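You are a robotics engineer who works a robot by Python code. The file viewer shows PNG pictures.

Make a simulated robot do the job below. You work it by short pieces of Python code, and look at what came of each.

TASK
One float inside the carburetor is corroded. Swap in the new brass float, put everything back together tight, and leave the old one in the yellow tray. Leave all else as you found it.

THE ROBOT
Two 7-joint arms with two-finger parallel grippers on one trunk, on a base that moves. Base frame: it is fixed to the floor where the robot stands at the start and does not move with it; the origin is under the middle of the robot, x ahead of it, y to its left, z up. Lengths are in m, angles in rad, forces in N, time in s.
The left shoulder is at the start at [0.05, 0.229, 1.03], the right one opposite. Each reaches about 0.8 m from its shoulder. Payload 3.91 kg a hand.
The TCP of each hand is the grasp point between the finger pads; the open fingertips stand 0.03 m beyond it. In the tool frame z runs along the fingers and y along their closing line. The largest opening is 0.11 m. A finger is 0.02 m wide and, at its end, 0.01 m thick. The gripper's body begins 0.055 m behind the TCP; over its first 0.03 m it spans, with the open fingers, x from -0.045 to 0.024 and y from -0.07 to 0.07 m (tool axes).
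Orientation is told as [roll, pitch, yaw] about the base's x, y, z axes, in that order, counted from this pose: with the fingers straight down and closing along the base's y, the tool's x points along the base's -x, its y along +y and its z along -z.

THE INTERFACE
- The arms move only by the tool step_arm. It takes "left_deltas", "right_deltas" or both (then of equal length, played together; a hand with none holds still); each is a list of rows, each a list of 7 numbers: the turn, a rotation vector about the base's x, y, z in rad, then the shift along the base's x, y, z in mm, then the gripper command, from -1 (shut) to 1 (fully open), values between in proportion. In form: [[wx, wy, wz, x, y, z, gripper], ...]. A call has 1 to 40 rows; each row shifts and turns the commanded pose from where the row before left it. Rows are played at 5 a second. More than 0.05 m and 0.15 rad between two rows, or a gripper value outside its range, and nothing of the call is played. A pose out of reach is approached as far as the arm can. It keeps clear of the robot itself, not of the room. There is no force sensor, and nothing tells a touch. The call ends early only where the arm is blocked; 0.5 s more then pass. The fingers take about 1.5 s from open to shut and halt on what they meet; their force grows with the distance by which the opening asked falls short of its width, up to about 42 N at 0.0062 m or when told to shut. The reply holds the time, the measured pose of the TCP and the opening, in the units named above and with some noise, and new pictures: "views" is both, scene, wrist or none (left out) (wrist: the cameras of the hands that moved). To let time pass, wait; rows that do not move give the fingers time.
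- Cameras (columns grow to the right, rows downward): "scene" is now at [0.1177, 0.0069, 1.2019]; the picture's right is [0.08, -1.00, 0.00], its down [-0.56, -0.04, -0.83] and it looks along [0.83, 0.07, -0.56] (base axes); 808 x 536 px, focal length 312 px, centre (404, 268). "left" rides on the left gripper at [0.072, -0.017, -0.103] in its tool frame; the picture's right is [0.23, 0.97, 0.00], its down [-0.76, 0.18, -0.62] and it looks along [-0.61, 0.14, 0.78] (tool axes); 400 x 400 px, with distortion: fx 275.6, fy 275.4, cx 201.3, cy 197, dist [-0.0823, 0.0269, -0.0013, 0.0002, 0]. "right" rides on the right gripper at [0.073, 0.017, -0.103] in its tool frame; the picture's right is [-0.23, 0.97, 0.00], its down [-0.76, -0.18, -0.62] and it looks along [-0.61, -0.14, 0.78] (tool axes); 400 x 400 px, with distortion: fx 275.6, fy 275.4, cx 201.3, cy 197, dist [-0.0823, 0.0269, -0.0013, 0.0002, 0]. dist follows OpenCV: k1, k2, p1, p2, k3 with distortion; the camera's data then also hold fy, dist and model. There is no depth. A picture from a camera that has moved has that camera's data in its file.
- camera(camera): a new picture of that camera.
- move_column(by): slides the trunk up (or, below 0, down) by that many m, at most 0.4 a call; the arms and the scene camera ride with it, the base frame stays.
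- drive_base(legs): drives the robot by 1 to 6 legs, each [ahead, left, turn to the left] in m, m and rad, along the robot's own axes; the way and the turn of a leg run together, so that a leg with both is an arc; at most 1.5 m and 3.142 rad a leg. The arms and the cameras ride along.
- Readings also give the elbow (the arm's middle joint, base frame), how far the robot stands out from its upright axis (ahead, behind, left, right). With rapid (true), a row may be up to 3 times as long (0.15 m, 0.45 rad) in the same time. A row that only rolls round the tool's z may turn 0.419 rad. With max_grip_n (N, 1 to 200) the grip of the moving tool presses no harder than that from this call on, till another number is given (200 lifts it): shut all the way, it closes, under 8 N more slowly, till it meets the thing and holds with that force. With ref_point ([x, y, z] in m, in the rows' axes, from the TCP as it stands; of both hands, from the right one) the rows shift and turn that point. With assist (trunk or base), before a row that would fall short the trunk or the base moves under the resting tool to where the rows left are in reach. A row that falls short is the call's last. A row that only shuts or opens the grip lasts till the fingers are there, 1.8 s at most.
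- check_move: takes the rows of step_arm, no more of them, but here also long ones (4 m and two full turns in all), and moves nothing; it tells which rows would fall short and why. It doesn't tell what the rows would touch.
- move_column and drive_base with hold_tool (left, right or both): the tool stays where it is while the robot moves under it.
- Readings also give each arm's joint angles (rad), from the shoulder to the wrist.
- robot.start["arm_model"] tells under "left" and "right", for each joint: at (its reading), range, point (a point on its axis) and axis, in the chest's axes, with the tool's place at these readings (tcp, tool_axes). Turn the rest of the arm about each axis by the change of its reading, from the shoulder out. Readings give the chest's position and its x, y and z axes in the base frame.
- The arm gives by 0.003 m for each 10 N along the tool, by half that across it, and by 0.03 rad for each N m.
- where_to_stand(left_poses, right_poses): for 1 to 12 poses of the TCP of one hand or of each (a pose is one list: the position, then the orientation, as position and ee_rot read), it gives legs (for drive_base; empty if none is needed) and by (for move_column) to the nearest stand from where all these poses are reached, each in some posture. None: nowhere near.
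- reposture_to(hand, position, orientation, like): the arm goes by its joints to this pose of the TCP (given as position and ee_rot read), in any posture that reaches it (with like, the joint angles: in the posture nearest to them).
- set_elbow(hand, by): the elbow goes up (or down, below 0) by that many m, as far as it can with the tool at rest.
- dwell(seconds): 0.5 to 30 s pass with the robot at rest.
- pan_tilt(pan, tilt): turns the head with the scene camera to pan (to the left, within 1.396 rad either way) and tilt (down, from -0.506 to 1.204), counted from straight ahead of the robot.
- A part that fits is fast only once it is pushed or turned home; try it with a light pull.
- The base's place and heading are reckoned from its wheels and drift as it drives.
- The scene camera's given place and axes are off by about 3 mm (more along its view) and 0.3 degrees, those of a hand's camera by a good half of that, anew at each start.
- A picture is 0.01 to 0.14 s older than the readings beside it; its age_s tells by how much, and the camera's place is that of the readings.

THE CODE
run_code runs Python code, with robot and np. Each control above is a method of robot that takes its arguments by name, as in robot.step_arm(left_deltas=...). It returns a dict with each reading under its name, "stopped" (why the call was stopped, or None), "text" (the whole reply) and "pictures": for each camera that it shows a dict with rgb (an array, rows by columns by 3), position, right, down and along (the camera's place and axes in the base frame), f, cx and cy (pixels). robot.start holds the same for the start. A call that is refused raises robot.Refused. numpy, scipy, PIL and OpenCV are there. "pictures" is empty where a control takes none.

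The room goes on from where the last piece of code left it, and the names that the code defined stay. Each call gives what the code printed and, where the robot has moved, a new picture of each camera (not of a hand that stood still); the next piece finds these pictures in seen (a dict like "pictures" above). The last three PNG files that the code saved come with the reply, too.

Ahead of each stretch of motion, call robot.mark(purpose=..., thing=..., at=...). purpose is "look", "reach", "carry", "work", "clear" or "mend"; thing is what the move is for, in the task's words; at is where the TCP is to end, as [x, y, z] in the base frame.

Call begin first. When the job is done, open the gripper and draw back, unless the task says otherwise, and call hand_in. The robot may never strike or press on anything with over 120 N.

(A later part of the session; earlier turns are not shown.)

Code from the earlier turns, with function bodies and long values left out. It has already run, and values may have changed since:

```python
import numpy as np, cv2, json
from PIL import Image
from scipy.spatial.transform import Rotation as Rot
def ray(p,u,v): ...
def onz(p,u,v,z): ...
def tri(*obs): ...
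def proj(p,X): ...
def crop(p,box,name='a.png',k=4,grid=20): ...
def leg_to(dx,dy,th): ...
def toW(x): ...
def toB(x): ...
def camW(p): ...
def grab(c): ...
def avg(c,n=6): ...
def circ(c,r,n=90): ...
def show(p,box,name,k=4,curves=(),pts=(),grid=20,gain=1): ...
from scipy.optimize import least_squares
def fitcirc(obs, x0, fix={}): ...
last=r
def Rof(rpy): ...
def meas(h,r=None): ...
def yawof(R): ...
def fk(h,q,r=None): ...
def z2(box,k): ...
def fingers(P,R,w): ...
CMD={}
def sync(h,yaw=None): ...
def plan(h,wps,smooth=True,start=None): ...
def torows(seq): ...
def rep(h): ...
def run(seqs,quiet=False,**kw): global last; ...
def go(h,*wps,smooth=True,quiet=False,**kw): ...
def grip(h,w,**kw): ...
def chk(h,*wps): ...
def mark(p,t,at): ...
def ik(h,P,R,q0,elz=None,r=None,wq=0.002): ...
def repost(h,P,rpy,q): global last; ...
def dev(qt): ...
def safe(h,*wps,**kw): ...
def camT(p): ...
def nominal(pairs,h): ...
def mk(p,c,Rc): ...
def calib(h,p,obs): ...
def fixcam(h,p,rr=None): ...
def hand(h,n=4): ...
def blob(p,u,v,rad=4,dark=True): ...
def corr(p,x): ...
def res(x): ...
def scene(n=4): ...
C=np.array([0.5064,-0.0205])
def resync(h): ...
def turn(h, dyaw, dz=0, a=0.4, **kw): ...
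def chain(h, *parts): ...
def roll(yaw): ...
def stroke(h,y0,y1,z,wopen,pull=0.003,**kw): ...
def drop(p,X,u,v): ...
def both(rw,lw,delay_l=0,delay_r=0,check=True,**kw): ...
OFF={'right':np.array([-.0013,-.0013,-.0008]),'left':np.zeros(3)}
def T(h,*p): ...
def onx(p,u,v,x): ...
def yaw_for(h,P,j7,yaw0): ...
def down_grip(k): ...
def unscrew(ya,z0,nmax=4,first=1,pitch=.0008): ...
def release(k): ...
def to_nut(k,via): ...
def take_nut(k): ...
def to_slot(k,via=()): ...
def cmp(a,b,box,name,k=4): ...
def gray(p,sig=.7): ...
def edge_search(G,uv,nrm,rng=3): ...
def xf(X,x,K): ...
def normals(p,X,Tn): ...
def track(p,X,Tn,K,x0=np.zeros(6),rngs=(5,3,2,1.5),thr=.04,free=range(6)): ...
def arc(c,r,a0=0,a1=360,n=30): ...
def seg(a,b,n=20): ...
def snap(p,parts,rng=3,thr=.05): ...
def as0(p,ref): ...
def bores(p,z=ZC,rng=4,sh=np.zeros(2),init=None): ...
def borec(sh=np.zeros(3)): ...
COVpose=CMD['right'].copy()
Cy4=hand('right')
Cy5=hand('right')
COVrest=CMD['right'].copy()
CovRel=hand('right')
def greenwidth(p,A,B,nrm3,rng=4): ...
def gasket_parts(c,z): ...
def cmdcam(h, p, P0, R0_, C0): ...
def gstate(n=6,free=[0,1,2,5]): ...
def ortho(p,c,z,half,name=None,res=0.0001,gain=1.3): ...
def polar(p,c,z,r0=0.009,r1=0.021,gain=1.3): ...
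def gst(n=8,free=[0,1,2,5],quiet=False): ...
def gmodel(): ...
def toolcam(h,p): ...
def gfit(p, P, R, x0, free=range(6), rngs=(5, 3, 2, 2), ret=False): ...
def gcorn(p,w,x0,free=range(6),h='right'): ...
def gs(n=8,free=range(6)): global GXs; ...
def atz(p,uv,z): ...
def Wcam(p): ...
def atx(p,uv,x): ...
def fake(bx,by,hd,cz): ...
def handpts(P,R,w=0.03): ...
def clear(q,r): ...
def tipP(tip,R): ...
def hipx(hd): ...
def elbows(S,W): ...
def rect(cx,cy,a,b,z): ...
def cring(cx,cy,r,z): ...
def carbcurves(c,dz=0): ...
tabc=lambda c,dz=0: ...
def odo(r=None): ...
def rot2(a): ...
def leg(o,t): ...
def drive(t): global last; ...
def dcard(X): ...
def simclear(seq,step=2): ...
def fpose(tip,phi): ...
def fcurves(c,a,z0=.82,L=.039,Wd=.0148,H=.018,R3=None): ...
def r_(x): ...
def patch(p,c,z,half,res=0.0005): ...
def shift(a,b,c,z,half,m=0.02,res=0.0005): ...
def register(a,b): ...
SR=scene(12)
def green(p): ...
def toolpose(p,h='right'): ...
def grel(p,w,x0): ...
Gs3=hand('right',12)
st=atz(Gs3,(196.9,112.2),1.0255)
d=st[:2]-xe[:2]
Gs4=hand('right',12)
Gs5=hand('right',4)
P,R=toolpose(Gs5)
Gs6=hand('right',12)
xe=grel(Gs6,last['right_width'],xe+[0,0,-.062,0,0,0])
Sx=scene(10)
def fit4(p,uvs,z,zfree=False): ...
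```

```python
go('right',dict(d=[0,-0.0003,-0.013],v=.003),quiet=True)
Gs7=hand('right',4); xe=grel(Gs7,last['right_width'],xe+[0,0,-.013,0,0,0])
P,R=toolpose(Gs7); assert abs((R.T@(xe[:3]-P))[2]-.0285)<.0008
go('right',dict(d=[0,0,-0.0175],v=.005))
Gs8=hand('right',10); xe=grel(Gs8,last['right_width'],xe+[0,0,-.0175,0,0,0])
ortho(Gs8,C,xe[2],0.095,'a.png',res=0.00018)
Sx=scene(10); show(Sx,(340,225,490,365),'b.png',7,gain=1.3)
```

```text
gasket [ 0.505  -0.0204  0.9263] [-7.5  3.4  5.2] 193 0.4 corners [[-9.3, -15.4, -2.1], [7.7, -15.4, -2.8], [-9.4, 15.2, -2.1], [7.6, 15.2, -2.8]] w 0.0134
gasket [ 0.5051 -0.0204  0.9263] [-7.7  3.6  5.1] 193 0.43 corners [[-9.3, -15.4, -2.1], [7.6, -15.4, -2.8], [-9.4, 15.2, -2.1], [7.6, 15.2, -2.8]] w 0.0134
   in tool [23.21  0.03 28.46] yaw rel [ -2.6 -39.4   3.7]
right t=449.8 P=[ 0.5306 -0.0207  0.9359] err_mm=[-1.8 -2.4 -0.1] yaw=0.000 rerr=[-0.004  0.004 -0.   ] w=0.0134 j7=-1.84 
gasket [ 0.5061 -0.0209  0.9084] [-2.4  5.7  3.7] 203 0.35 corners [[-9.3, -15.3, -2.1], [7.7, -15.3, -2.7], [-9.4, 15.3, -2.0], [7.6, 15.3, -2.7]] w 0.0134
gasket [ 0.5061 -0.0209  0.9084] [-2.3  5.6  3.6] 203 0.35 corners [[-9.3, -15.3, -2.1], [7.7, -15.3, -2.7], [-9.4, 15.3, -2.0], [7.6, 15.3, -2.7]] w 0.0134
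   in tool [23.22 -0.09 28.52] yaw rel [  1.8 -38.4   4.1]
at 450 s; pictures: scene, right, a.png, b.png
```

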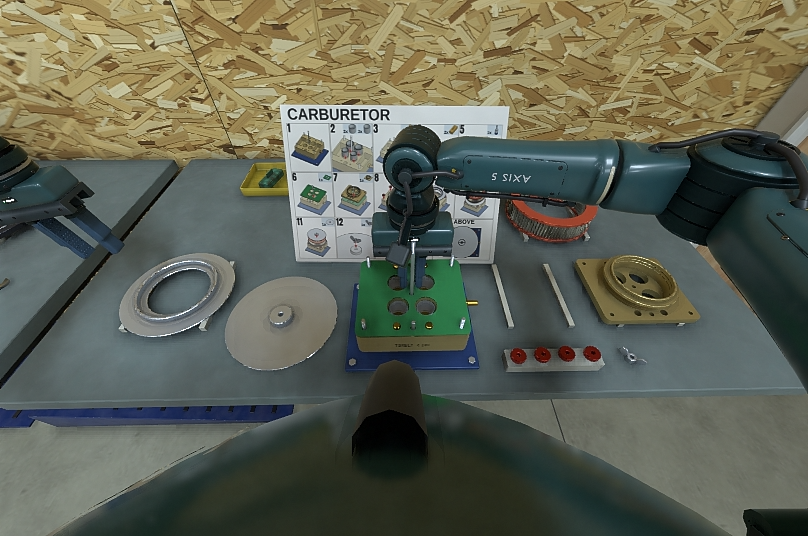

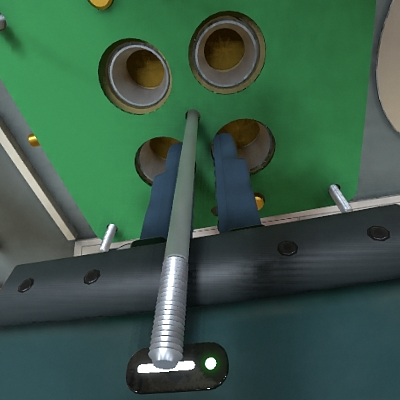

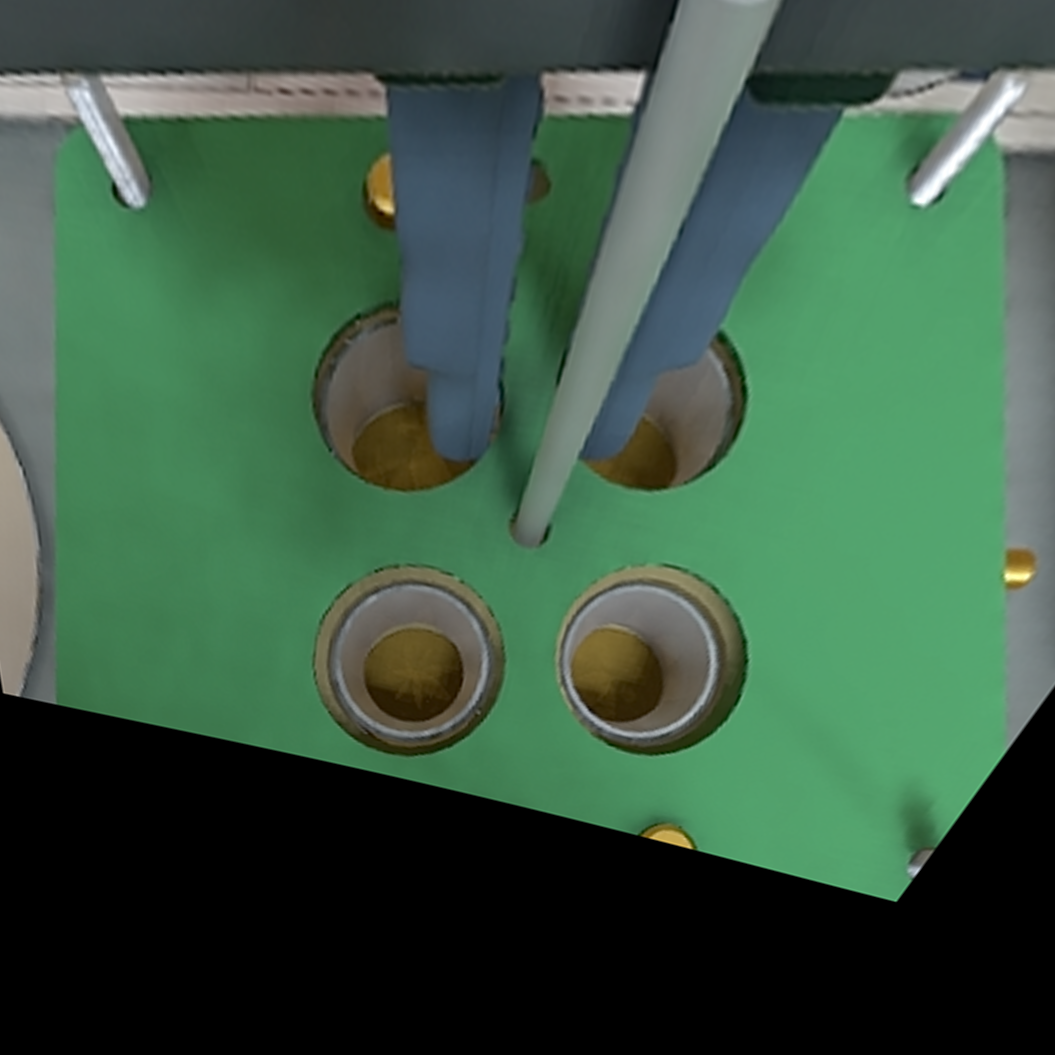

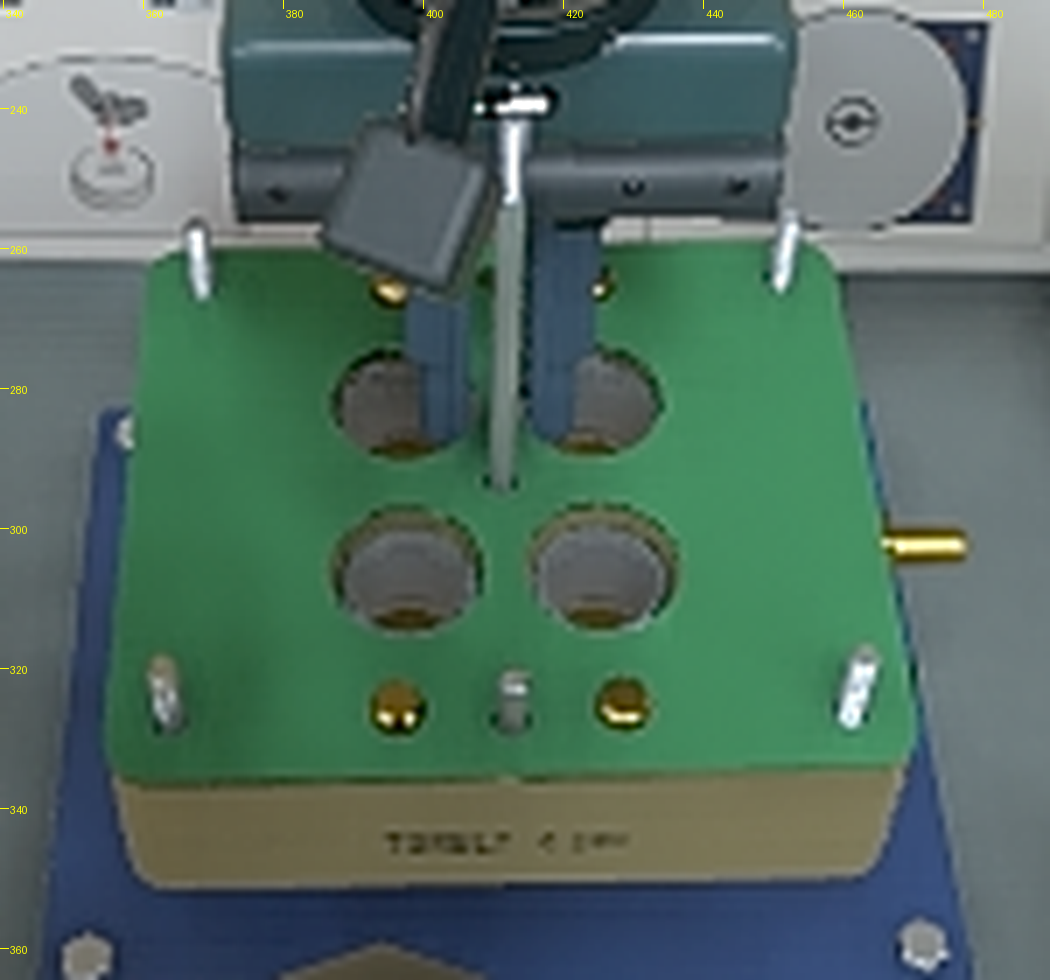

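```python
print(COVrest,COVpose)
mark('clear','gasket',[0.535,-0.03,0.99])
grip('right',0.026,max_grip_n=200)
Gs9=hand('right',6); xe=grel(Gs9,0.026,xe+[0,0,-.003,0,0,0])
CMD['right'][1]-=0.0013; OFF['right']=np.array([-0.0018,-0.0008,0.0])
assert xe[2]<0.9062
go('right',dict(d=[0.001,0,0.015],v=.008),dict(d=[0.004,-0.005,0.04],v=.02),quiet=True)
mark('reach','cover',COVrest[:3]+[0,0,.02])
safe('right',dict(p=[0.545,-0.16,1.0],yaw=-0.9,v=.04,a=.148),dict(p=[0.543,-0.43,0.96],yaw=-2.9,pitch=COVrest[4],w=0.032,v=.04,a=.148),dict(p=COVrest[:3]+[0,0,0.022],yaw=COVrest[5],v=.02))
K0=hand('right',8); Image.fromarray(K0['rgb']).resize((800,800),Image.LANCZOS).save('a.png')
Sx=scene(10); show(Sx,(340,225,490,365),'b.png',7,gain=1.3)
```

```text
[ 0.543  -0.4547  0.8623  0.      0.0785 -3.1416  0.032 ] [ 0.4828 -0.0199  0.9412  0.      0.0785 -3.1416  0.033 ]
right t=450.3 P=[ 0.5306 -0.0207  0.9357] err_mm=[-1.8 -2.4 -0.3] yaw=0.000 rerr=[-0.003  0.004 -0.   ] w=0.0262 j7=-1.84 
gasket [ 0.5061 -0.0209  0.9038] [0.7 1.3 3.4] 236 0.32 corners [[-9.3, -9.0, 2.3], [7.7, -9.0, 1.6], [-9.4, 9.0, 2.4], [7.6, 9.0, 1.7]] w 0.026
gasket [ 0.5061 -0.0209  0.9038] [0.5 1.3 3.4] 236 0.3 corners [[-9.3, -9.0, 2.3], [7.7, -9.0, 1.6], [-9.4, 9.0, 2.4], [7.6, 9.0, 1.6]] w 0.026
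   in tool [23.07 -0.08 32.95] yaw rel [  3.6 -42.7   3.8]
right t=458.0 P=[ 0.5413 -0.4534  0.8834] err_mm=[-1.7  1.3 -0.9] yaw=-3.142 rerr=[-0.002  0.003  0.001] w=0.0323 j7=0.298
at 458 s; pictures: scene, right, a.png, b.png
```

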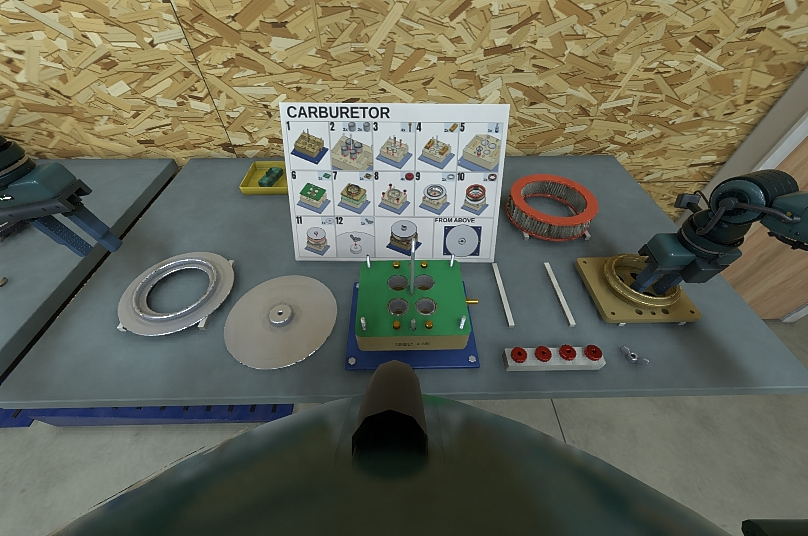

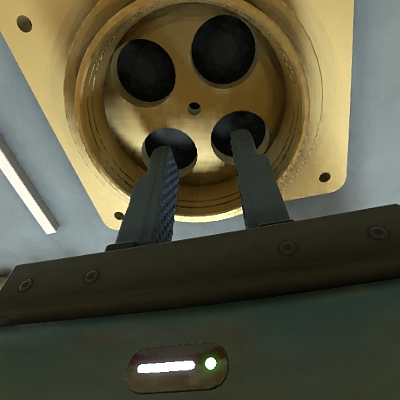

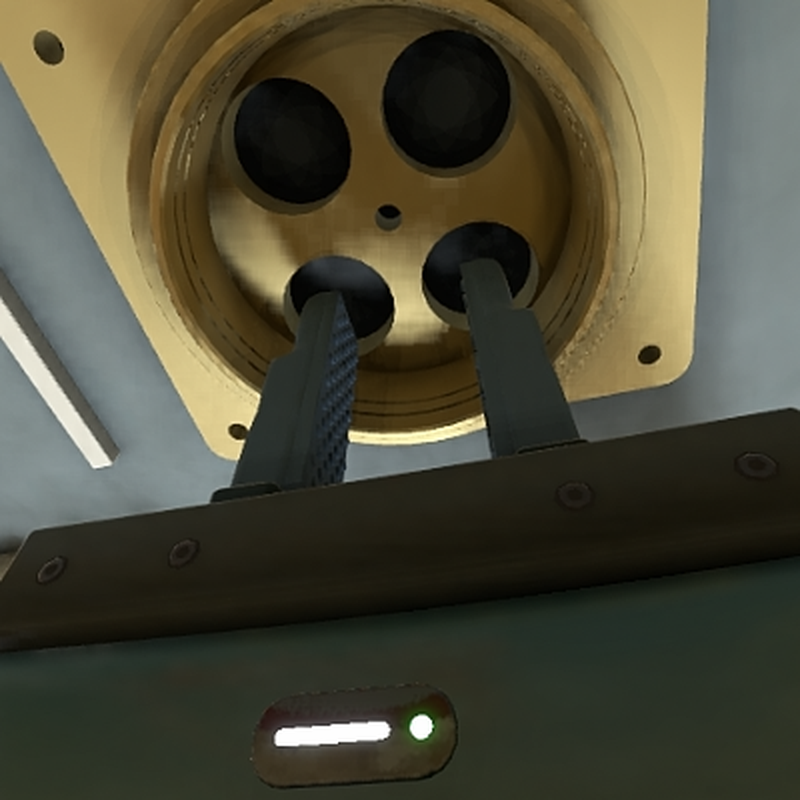

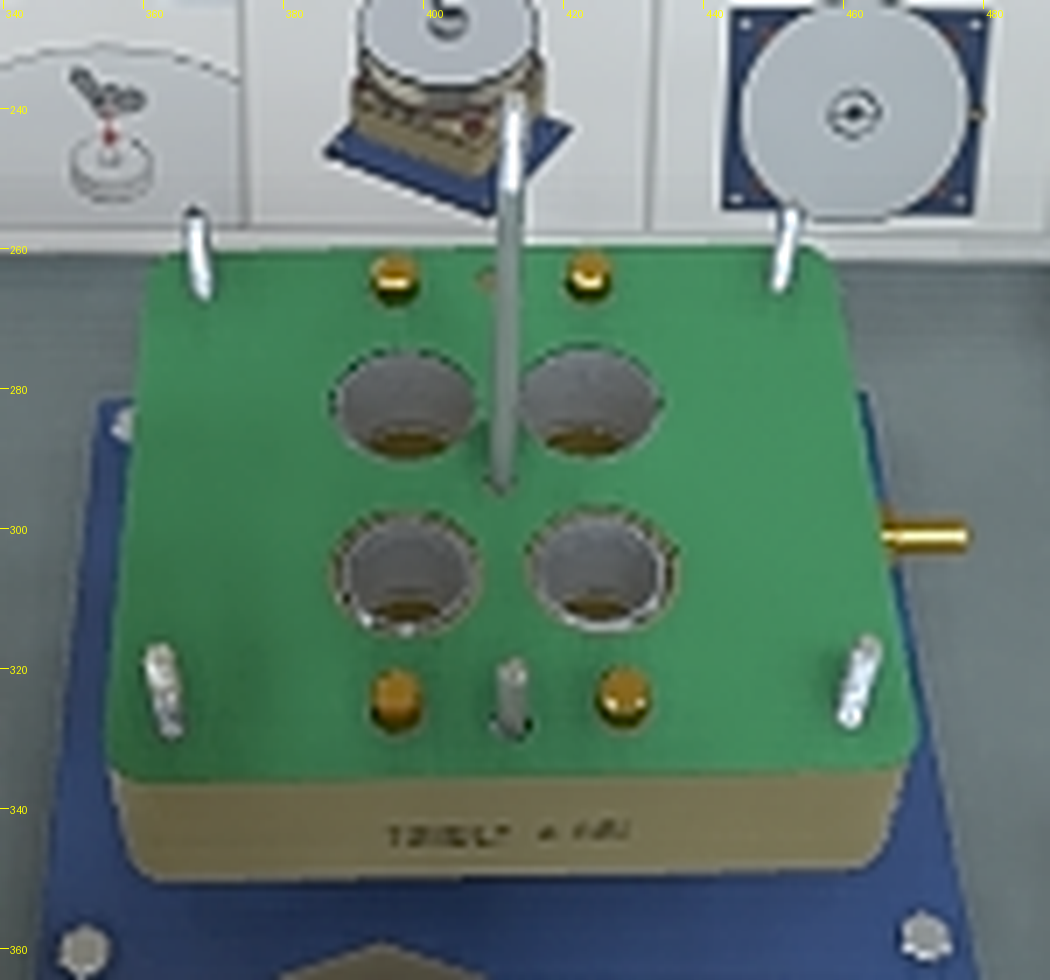

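```python
def servo(ref,now,sites,h='right',m=0.006,res=0.0002,thr=.6,verbose=True):
    Pr,Rr=toolpose(ref,h); Pn,Rn=toolpose(now,h); A=[];B=[]
    for c,z,hf in sites:
        d,sc=shift(ref,now,np.array(c),z,hf,m,res)
        if verbose: print('  ',np.round(c,3),np.round(d*1000,2),round(sc,2))
        if sc>thr: A.append(c); B.append(np.array(c)+d)
    A=np.array(A,float);B=np.array(B); c0=A.mean(0)
    if len(A)>=3:
        o=least_squares(lambda x:((A-c0)@rot2(x[2]).T*(1+x[3])+c0+x[:2]-B).ravel(),[0,0,0,0],loss='soft_l1',f_scale=.0003,x_scale=[.001,.001,.01,.01]); x=o.x
        zc=np.mean([s[1] for s in sites]); cam=now['position']; s=x[3]
        dz=(cam[2]-zc)*s/(1+s); t=x[:2]-s*(c0-cam[:2])
    else: x=np.r_[(B-A).mean(0),0,0]; dz=0; t=x[:2]
    tgt=np.r_[c0+t+rot2(x[2])@(Pr[:2]-c0),Pr[2]+dz]
    dyaw=x[2]+Rot.from_matrix(Rr@Rn.T).as_rotvec()[2]
    print('move mm',np.round((tgt-Pn)*1000,2),'dyaw',round(dyaw,4),'obj shift',np.round(t*1000,2),round(dz*1000,2),round(x[2],4)); return tgt-Pn,dyaw
cc=np.array([0.566,-0.455])
ortho(CovRel,cc,.843,.1,'a.png',res=.0002); ortho(K0,cc,.843,.1,'b.png',res=.0002)
print(toolpose(CovRel)[0],toolpose(K0)[0])
```

```text
[ 0.5416 -0.4537  0.861 ] [ 0.5413 -0.4534  0.8834]
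at 458 s; pictures: a.png, b.png
```

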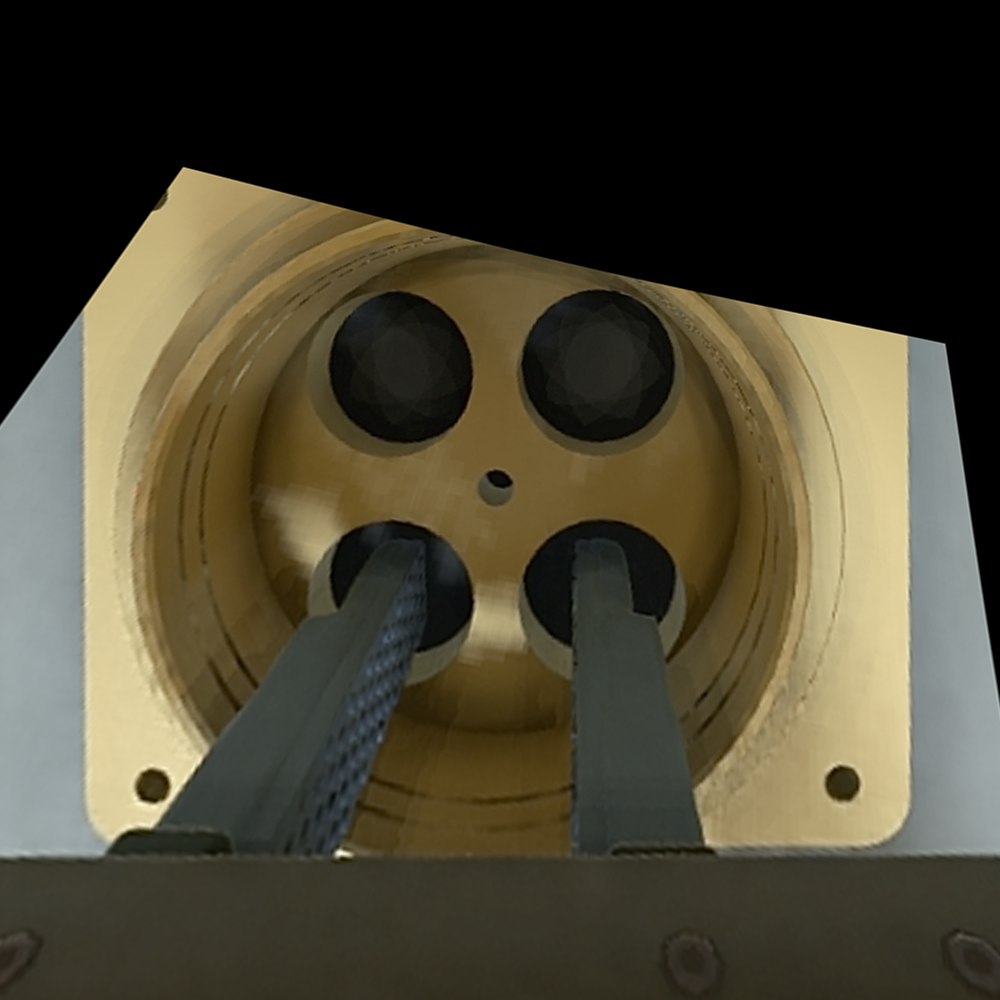

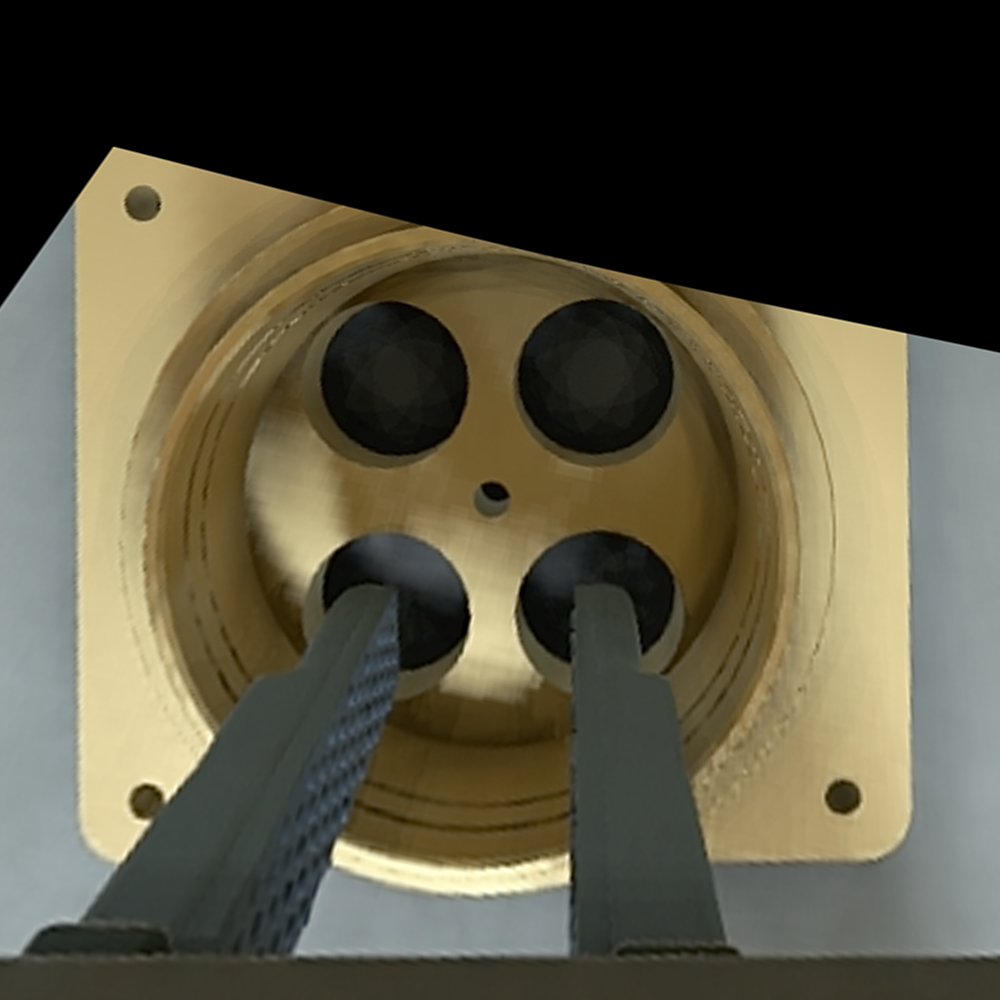

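```python
cc=np.array([0.5646,-0.4543])
csites=[(cc,.838,.006),(cc+[-.062,-.072],.838,.007),(cc+[.020,.022],.834,.022),(cc+[.020,-.022],.834,.022),(cc+[-.068,-.079],.838,.008)]
d,dy=servo(CovRel,K0,csites)
if np.abs(d[:2]).max()<.004 and abs(dy)<.02:
    go('right',dict(d=[d[0],d[1],-.008],yaw=CMD['right'][5]+dy,v=.008),dict(d=[0,0,d[2]+.008],v=.006))
    K1=hand('right',8); d,dy=servo(CovRel,K1,csites); cmp(CovRel,K1,(0,0,400,240),'a.png',3)
```

```text
[ 0.565 -0.454] [-2.15  0.73] 0.88
   [ 0.503 -0.526] [-2.11  0.19] 0.99
   [ 0.585 -0.432] [-2.05  0.75] 0.89
   [ 0.585 -0.476] [-2.08  0.66] 0.98
   [ 0.497 -0.533] [-2.03  0.03] 0.95
move mm [ -1.65   0.21 -21.84] dyaw 0.0044 obj shift [-1.86  0.52] 0.56 0.0038
right t=459.6 P=[ 0.5401 -0.454   0.8632] err_mm=[-1.3  0.4  0.7] yaw=-3.137 rerr=[-0.004  0.003 -0.004] w=0.0323 j7=0.3 
   [ 0.565 -0.454] [-1.32  0.04] 0.98
   [ 0.503 -0.526] [-1.81 -0.71] 0.99
   [ 0.585 -0.432] [-1.21  0.15] 0.99
   [ 0.585 -0.476] [-1.16 -0.12] 0.99
   [ 0.497 -0.533] [-1.96 -0.79] 0.95
move mm [ 0.57  0.22 -0.97] dyaw 0.0016 obj shift [-0.95 -0.15] 1.23 0.0009
at 460 s; pictures: scene, right, a.png
```

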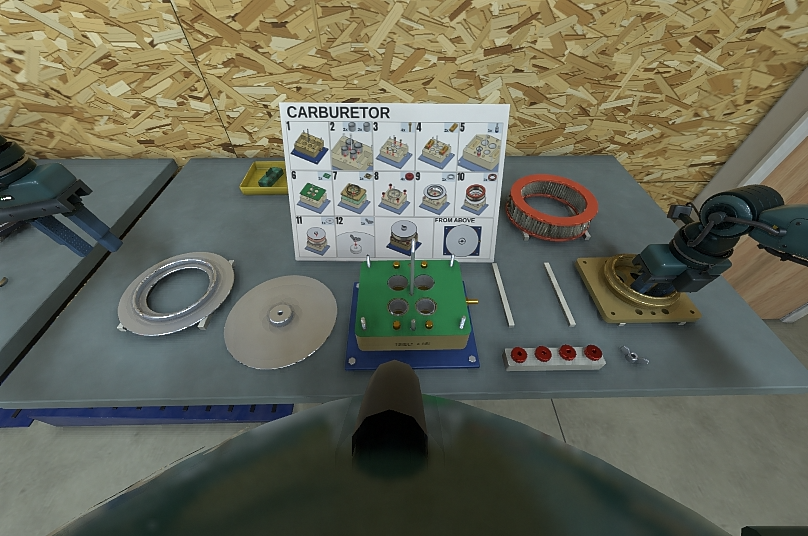

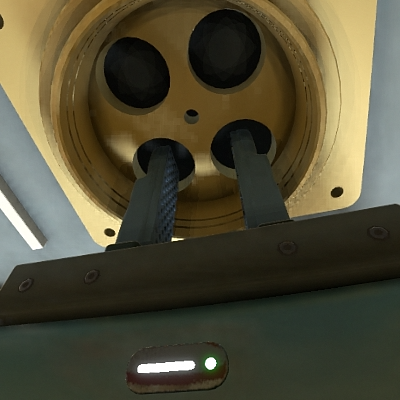

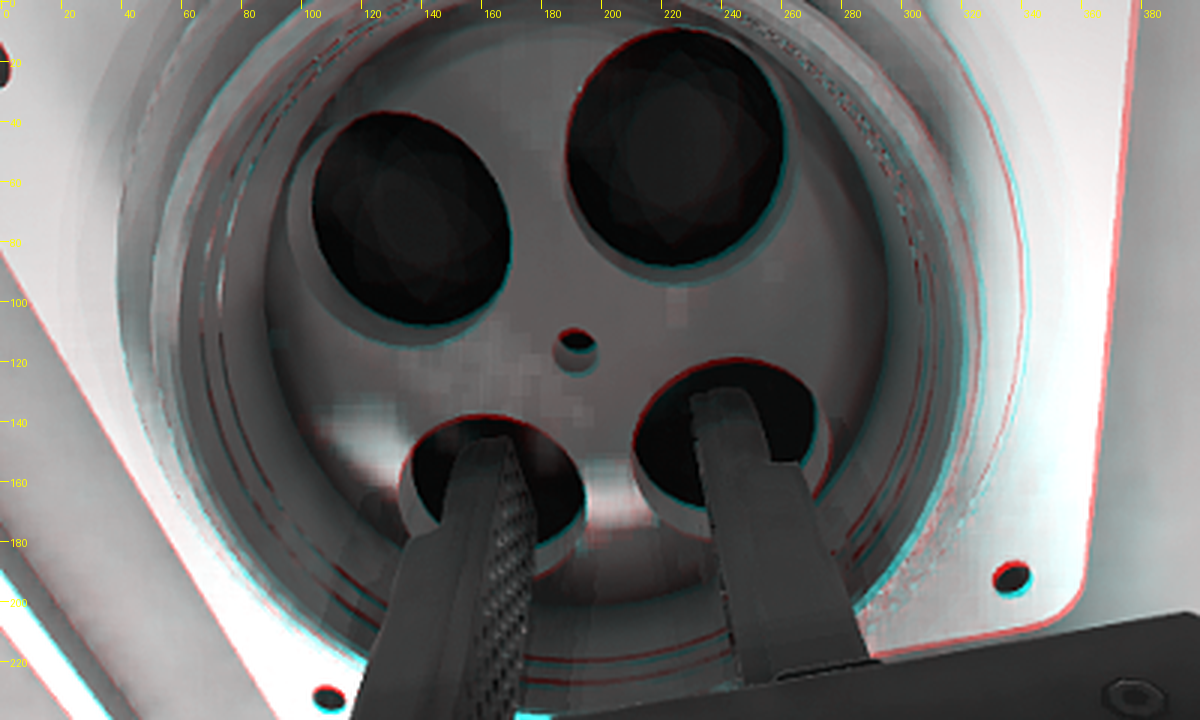

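```python
go('right',dict(d=d,n=1),quiet=True)
grip('right',0.0,max_grip_n=200)
for n in('Cy2','Cy3','Cy4','Cy5'): print(n,toolpose(globals()[n])[0],np.round(Rot.from_matrix(toolpose(globals()[n])[1]@Rof(COVpose[3:6]).T).as_rotvec(),4))
assert 0.0125<last['right_width']<0.0155
P5=toolpose(Cy5)[0]; up=np.r_[COVpose[:2]+[0,-0.0003],P5[2]+0.002]
mark('carry','cover',up)
go('right',dict(d=[0,0,.02],v=.008),quiet=True)
K2=hand('right',4); cmp(Cy5,K2,(0,0,400,240),'a.png',3)
```

```text
right t=460.7 P=[ 0.54   -0.4541  0.8611] err_mm=[-1.9  0.2 -0.4] yaw=-3.137 rerr=[-0.002  0.001  0.003] w=0.0143 j7=0.295 
Cy2 [ 0.4806 -0.02    0.9398] [0.001  0.0025 0.0027]
Cy3 [ 0.4799 -0.0203  0.9525] [-0.001  -0.0005  0.0025]
Cy4 [ 0.4808 -0.0202  1.044 ] [-0.001   0.0015  0.0025]
Cy5 [ 0.4816 -0.021   1.0789] [-0.001   0.0015  0.0025]
at 462 s; pictures: scene, right, a.png
```

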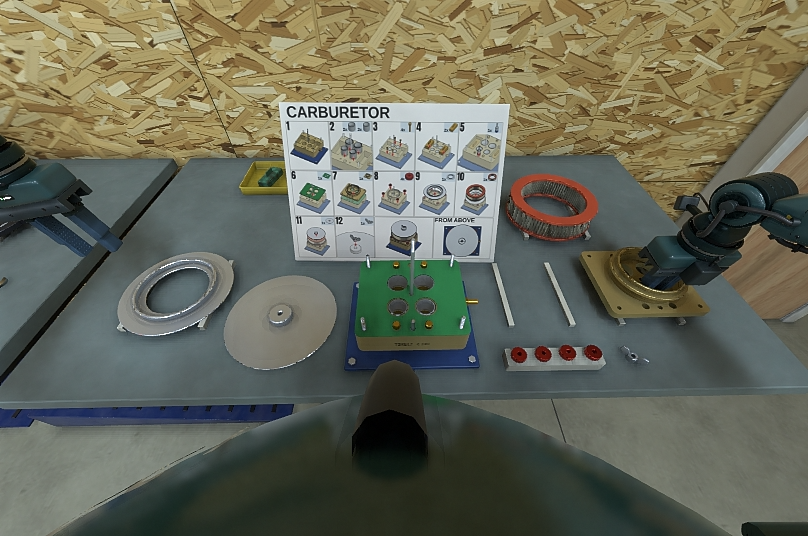

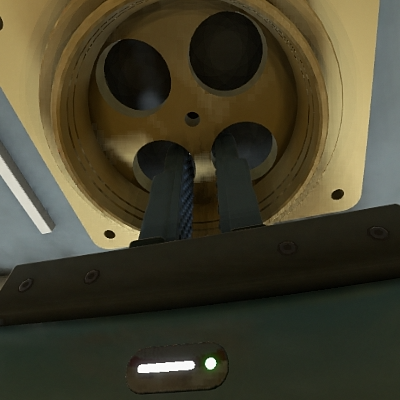

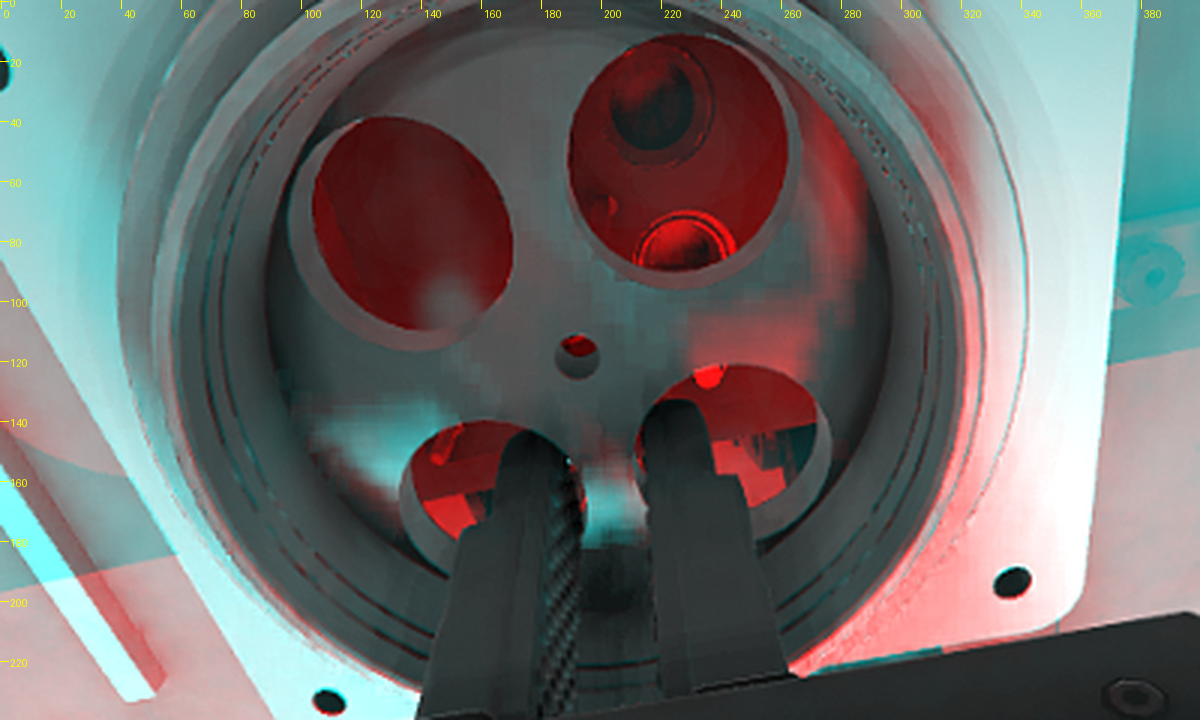

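```python
up=np.array([0.4828,-0.0200,1.079])
safe('right',dict(p=[0.53,-0.39,1.0],v=.035),dict(p=[0.49,-0.14,1.087],yaw=-np.pi,v=.04),dict(p=up+[0,0,.003],v=.025),dict(p=up,n=1))
K3=hand('right',12); cmp(Cy5,K3,(0,0,400,240),'a.png',3)
print(toolpose(K3)[0])
ortho(Cy5,C,.904,.1,'b.png',res=.0002,gain=1.6); ortho(K3,C,.904,.1,'c.png',res=.0002,gain=1.6)
```

```text
right t=466.2 P=[ 0.4809 -0.0211  1.0793] err_mm=[-1.9 -1.1  0.3] yaw=-3.142 rerr=[ 0.003 -0.001  0.004] w=0.0145 j7=1.506 
[ 0.4809 -0.0211  1.0793]
at 466 s; pictures: scene, right, a.png, b.png, c.png
```

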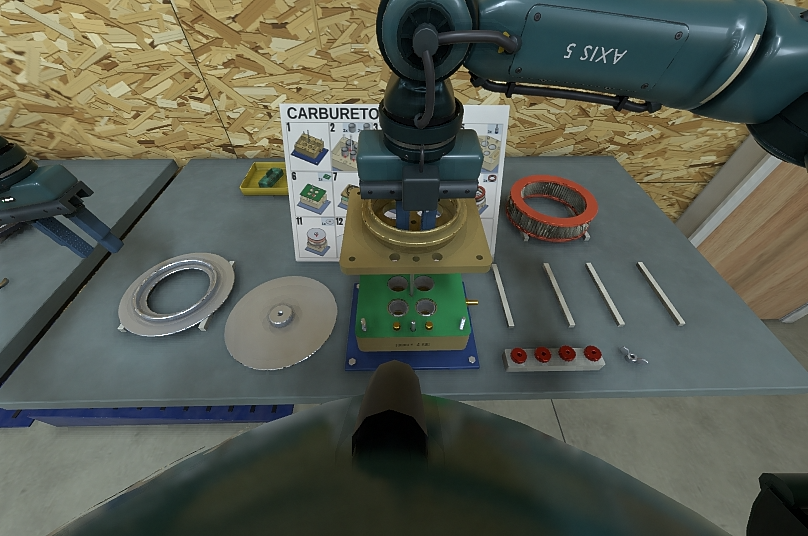

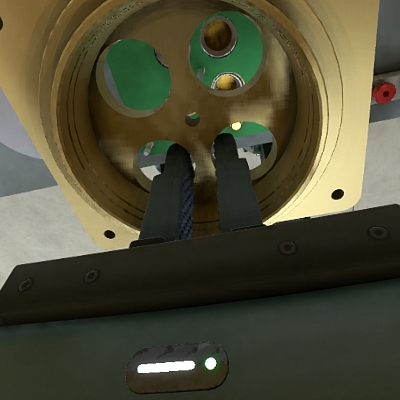

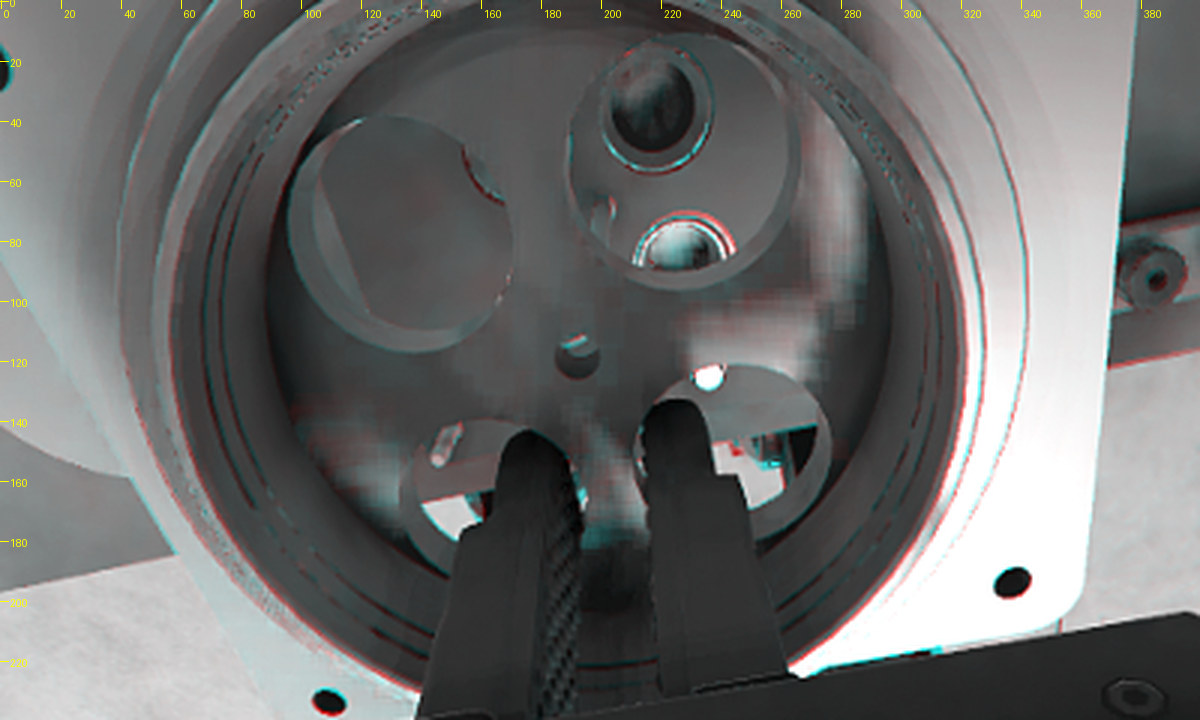

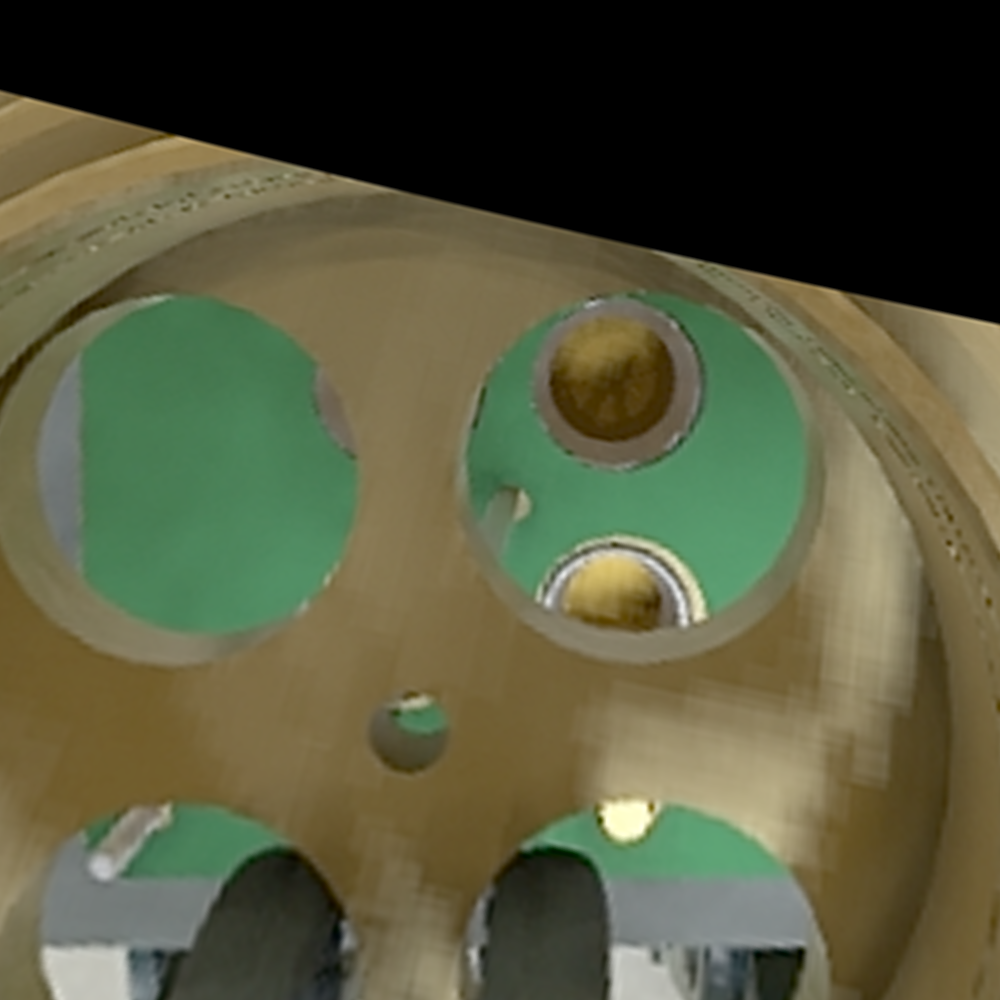

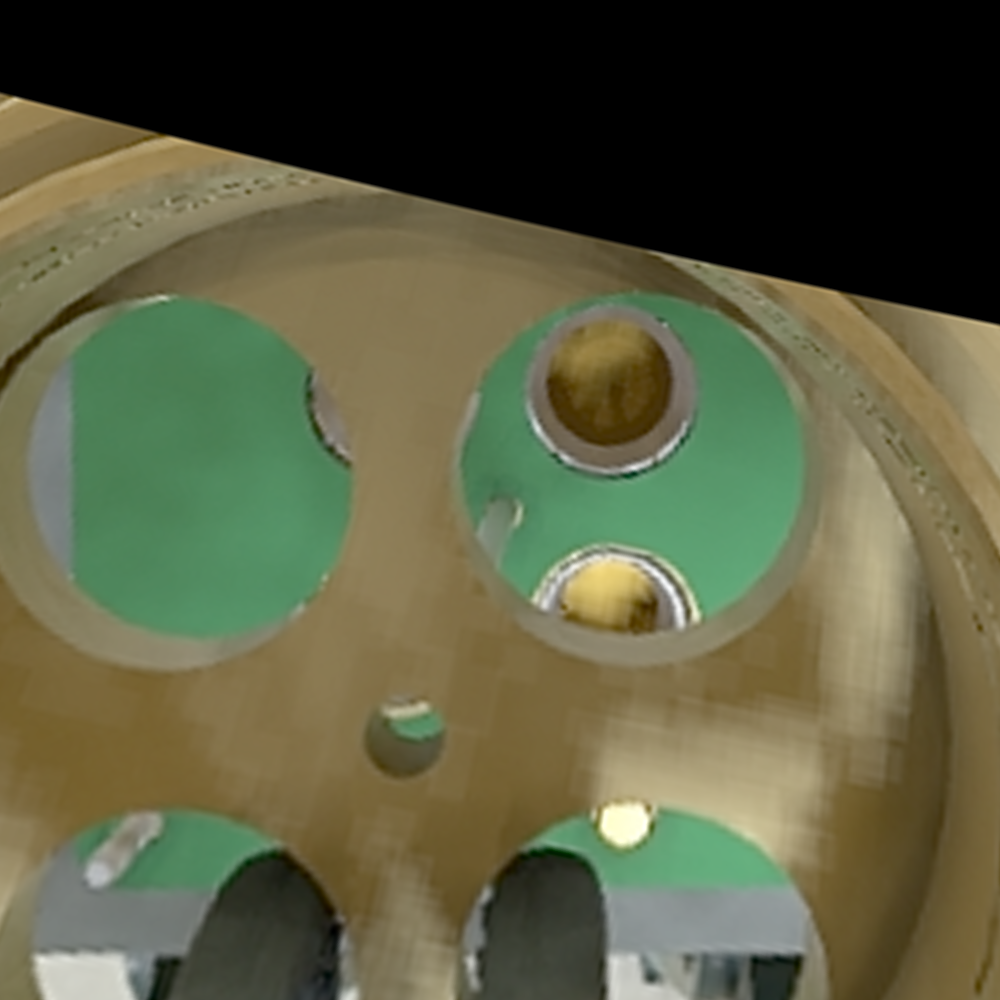

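```python
go('right',dict(z=1.0635,v=.006))
K4=hand('right',12)
show(K4,(178,100,208,130),'a.png',28,grid=5,gain=1.5,curves=[cring(C[0],C[1],.0021,1.0255),cring(C[0],C[1],.003,1.0245)])
show(Cy4,(178,100,208,130),'b.png',28,grid=5,gain=1.5)
Sx=scene(10); show(Sx,(380,200,450,290),'c.png',10,gain=1.3)
```

```text
right t=467.5 P=[ 0.4817 -0.0204  1.0627] err_mm=[-1.1 -0.4 -0.8] yaw=-3.142 rerr=[ 0.003 -0.001  0.004] w=0.0145 j7=1.513
at 468 s; pictures: scene, right, a.png, b.png, c.png
```

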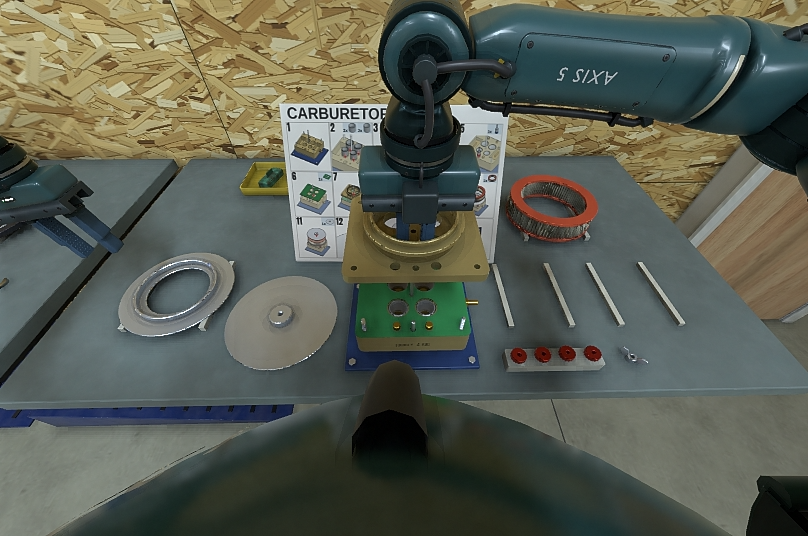

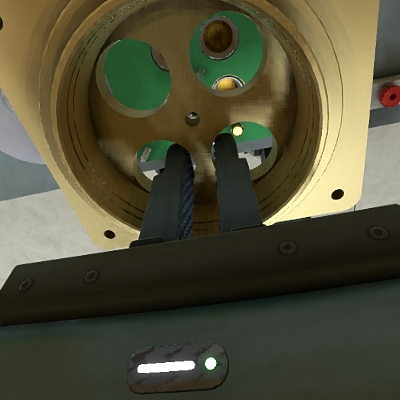

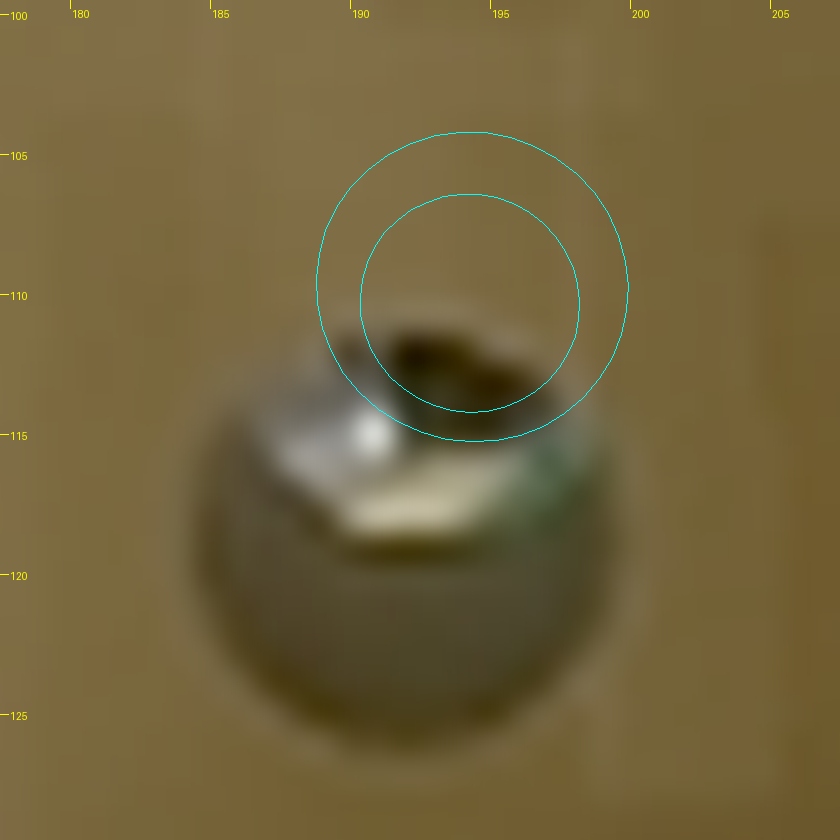

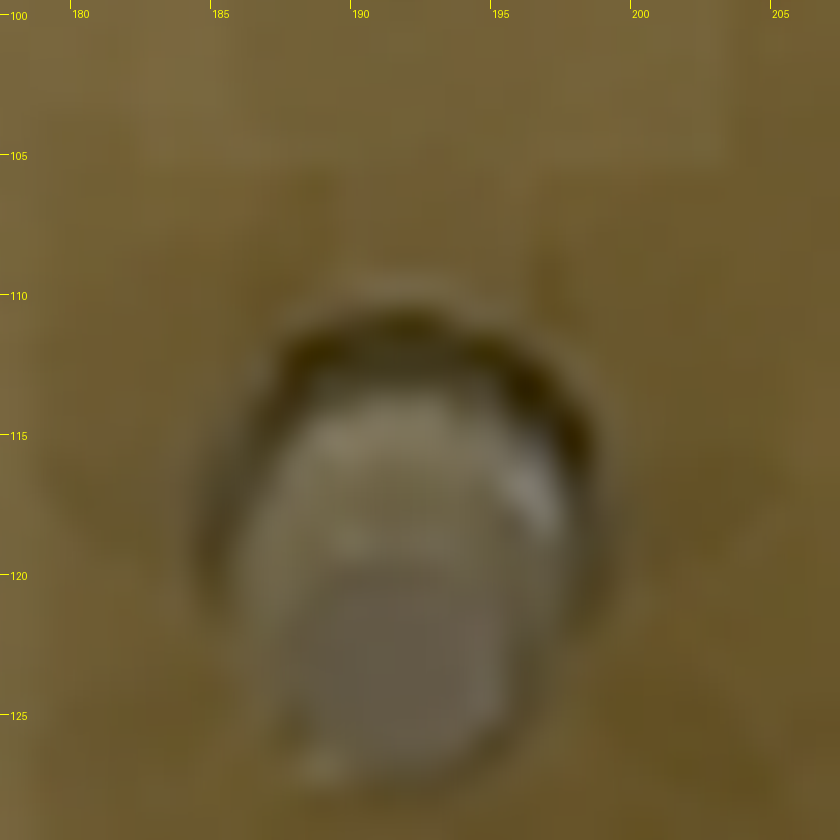

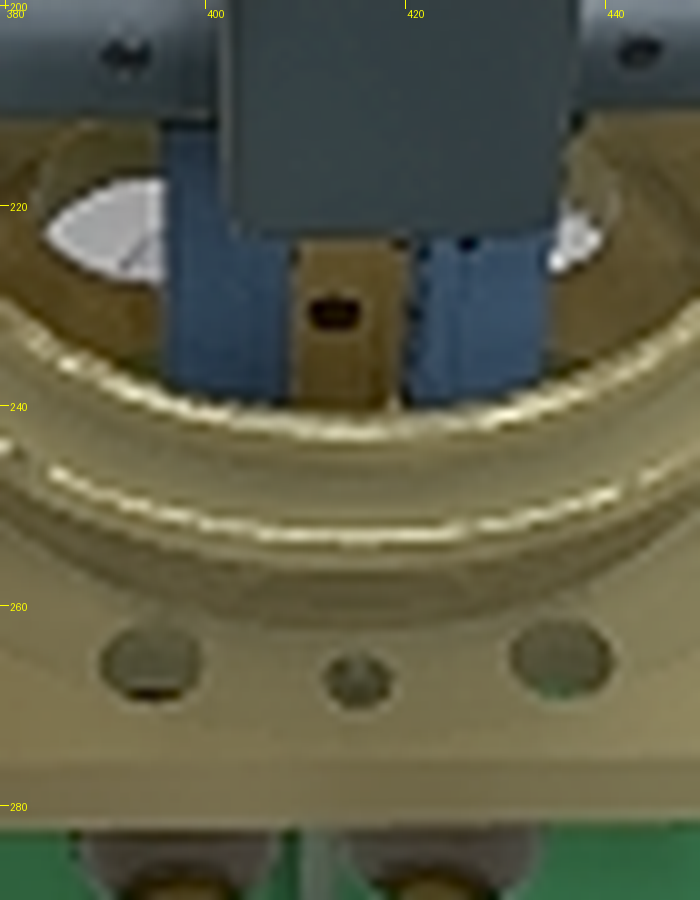

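```python
go('right',dict(d=[-0.0002,-0.0011,0],n=1),dict(d=[0,0,-0.009],v=.002),quiet=True)
K5=hand('right',6); cmp(K4,K5,(0,0,400,240),'a.png',3); show(K5,(178,100,208,130),'b.png',20,grid=5,gain=1.5); rep('right')
```

```text
right t=469.4 P=[ 0.4802 -0.0223  1.052 ] err_mm=[-2.4 -1.2 -2.5] yaw=-3.142 rerr=[ 0.003 -0.     0.004] w=0.0145 j7=1.518
at 469 s; pictures: scene, right, a.png, b.png
```

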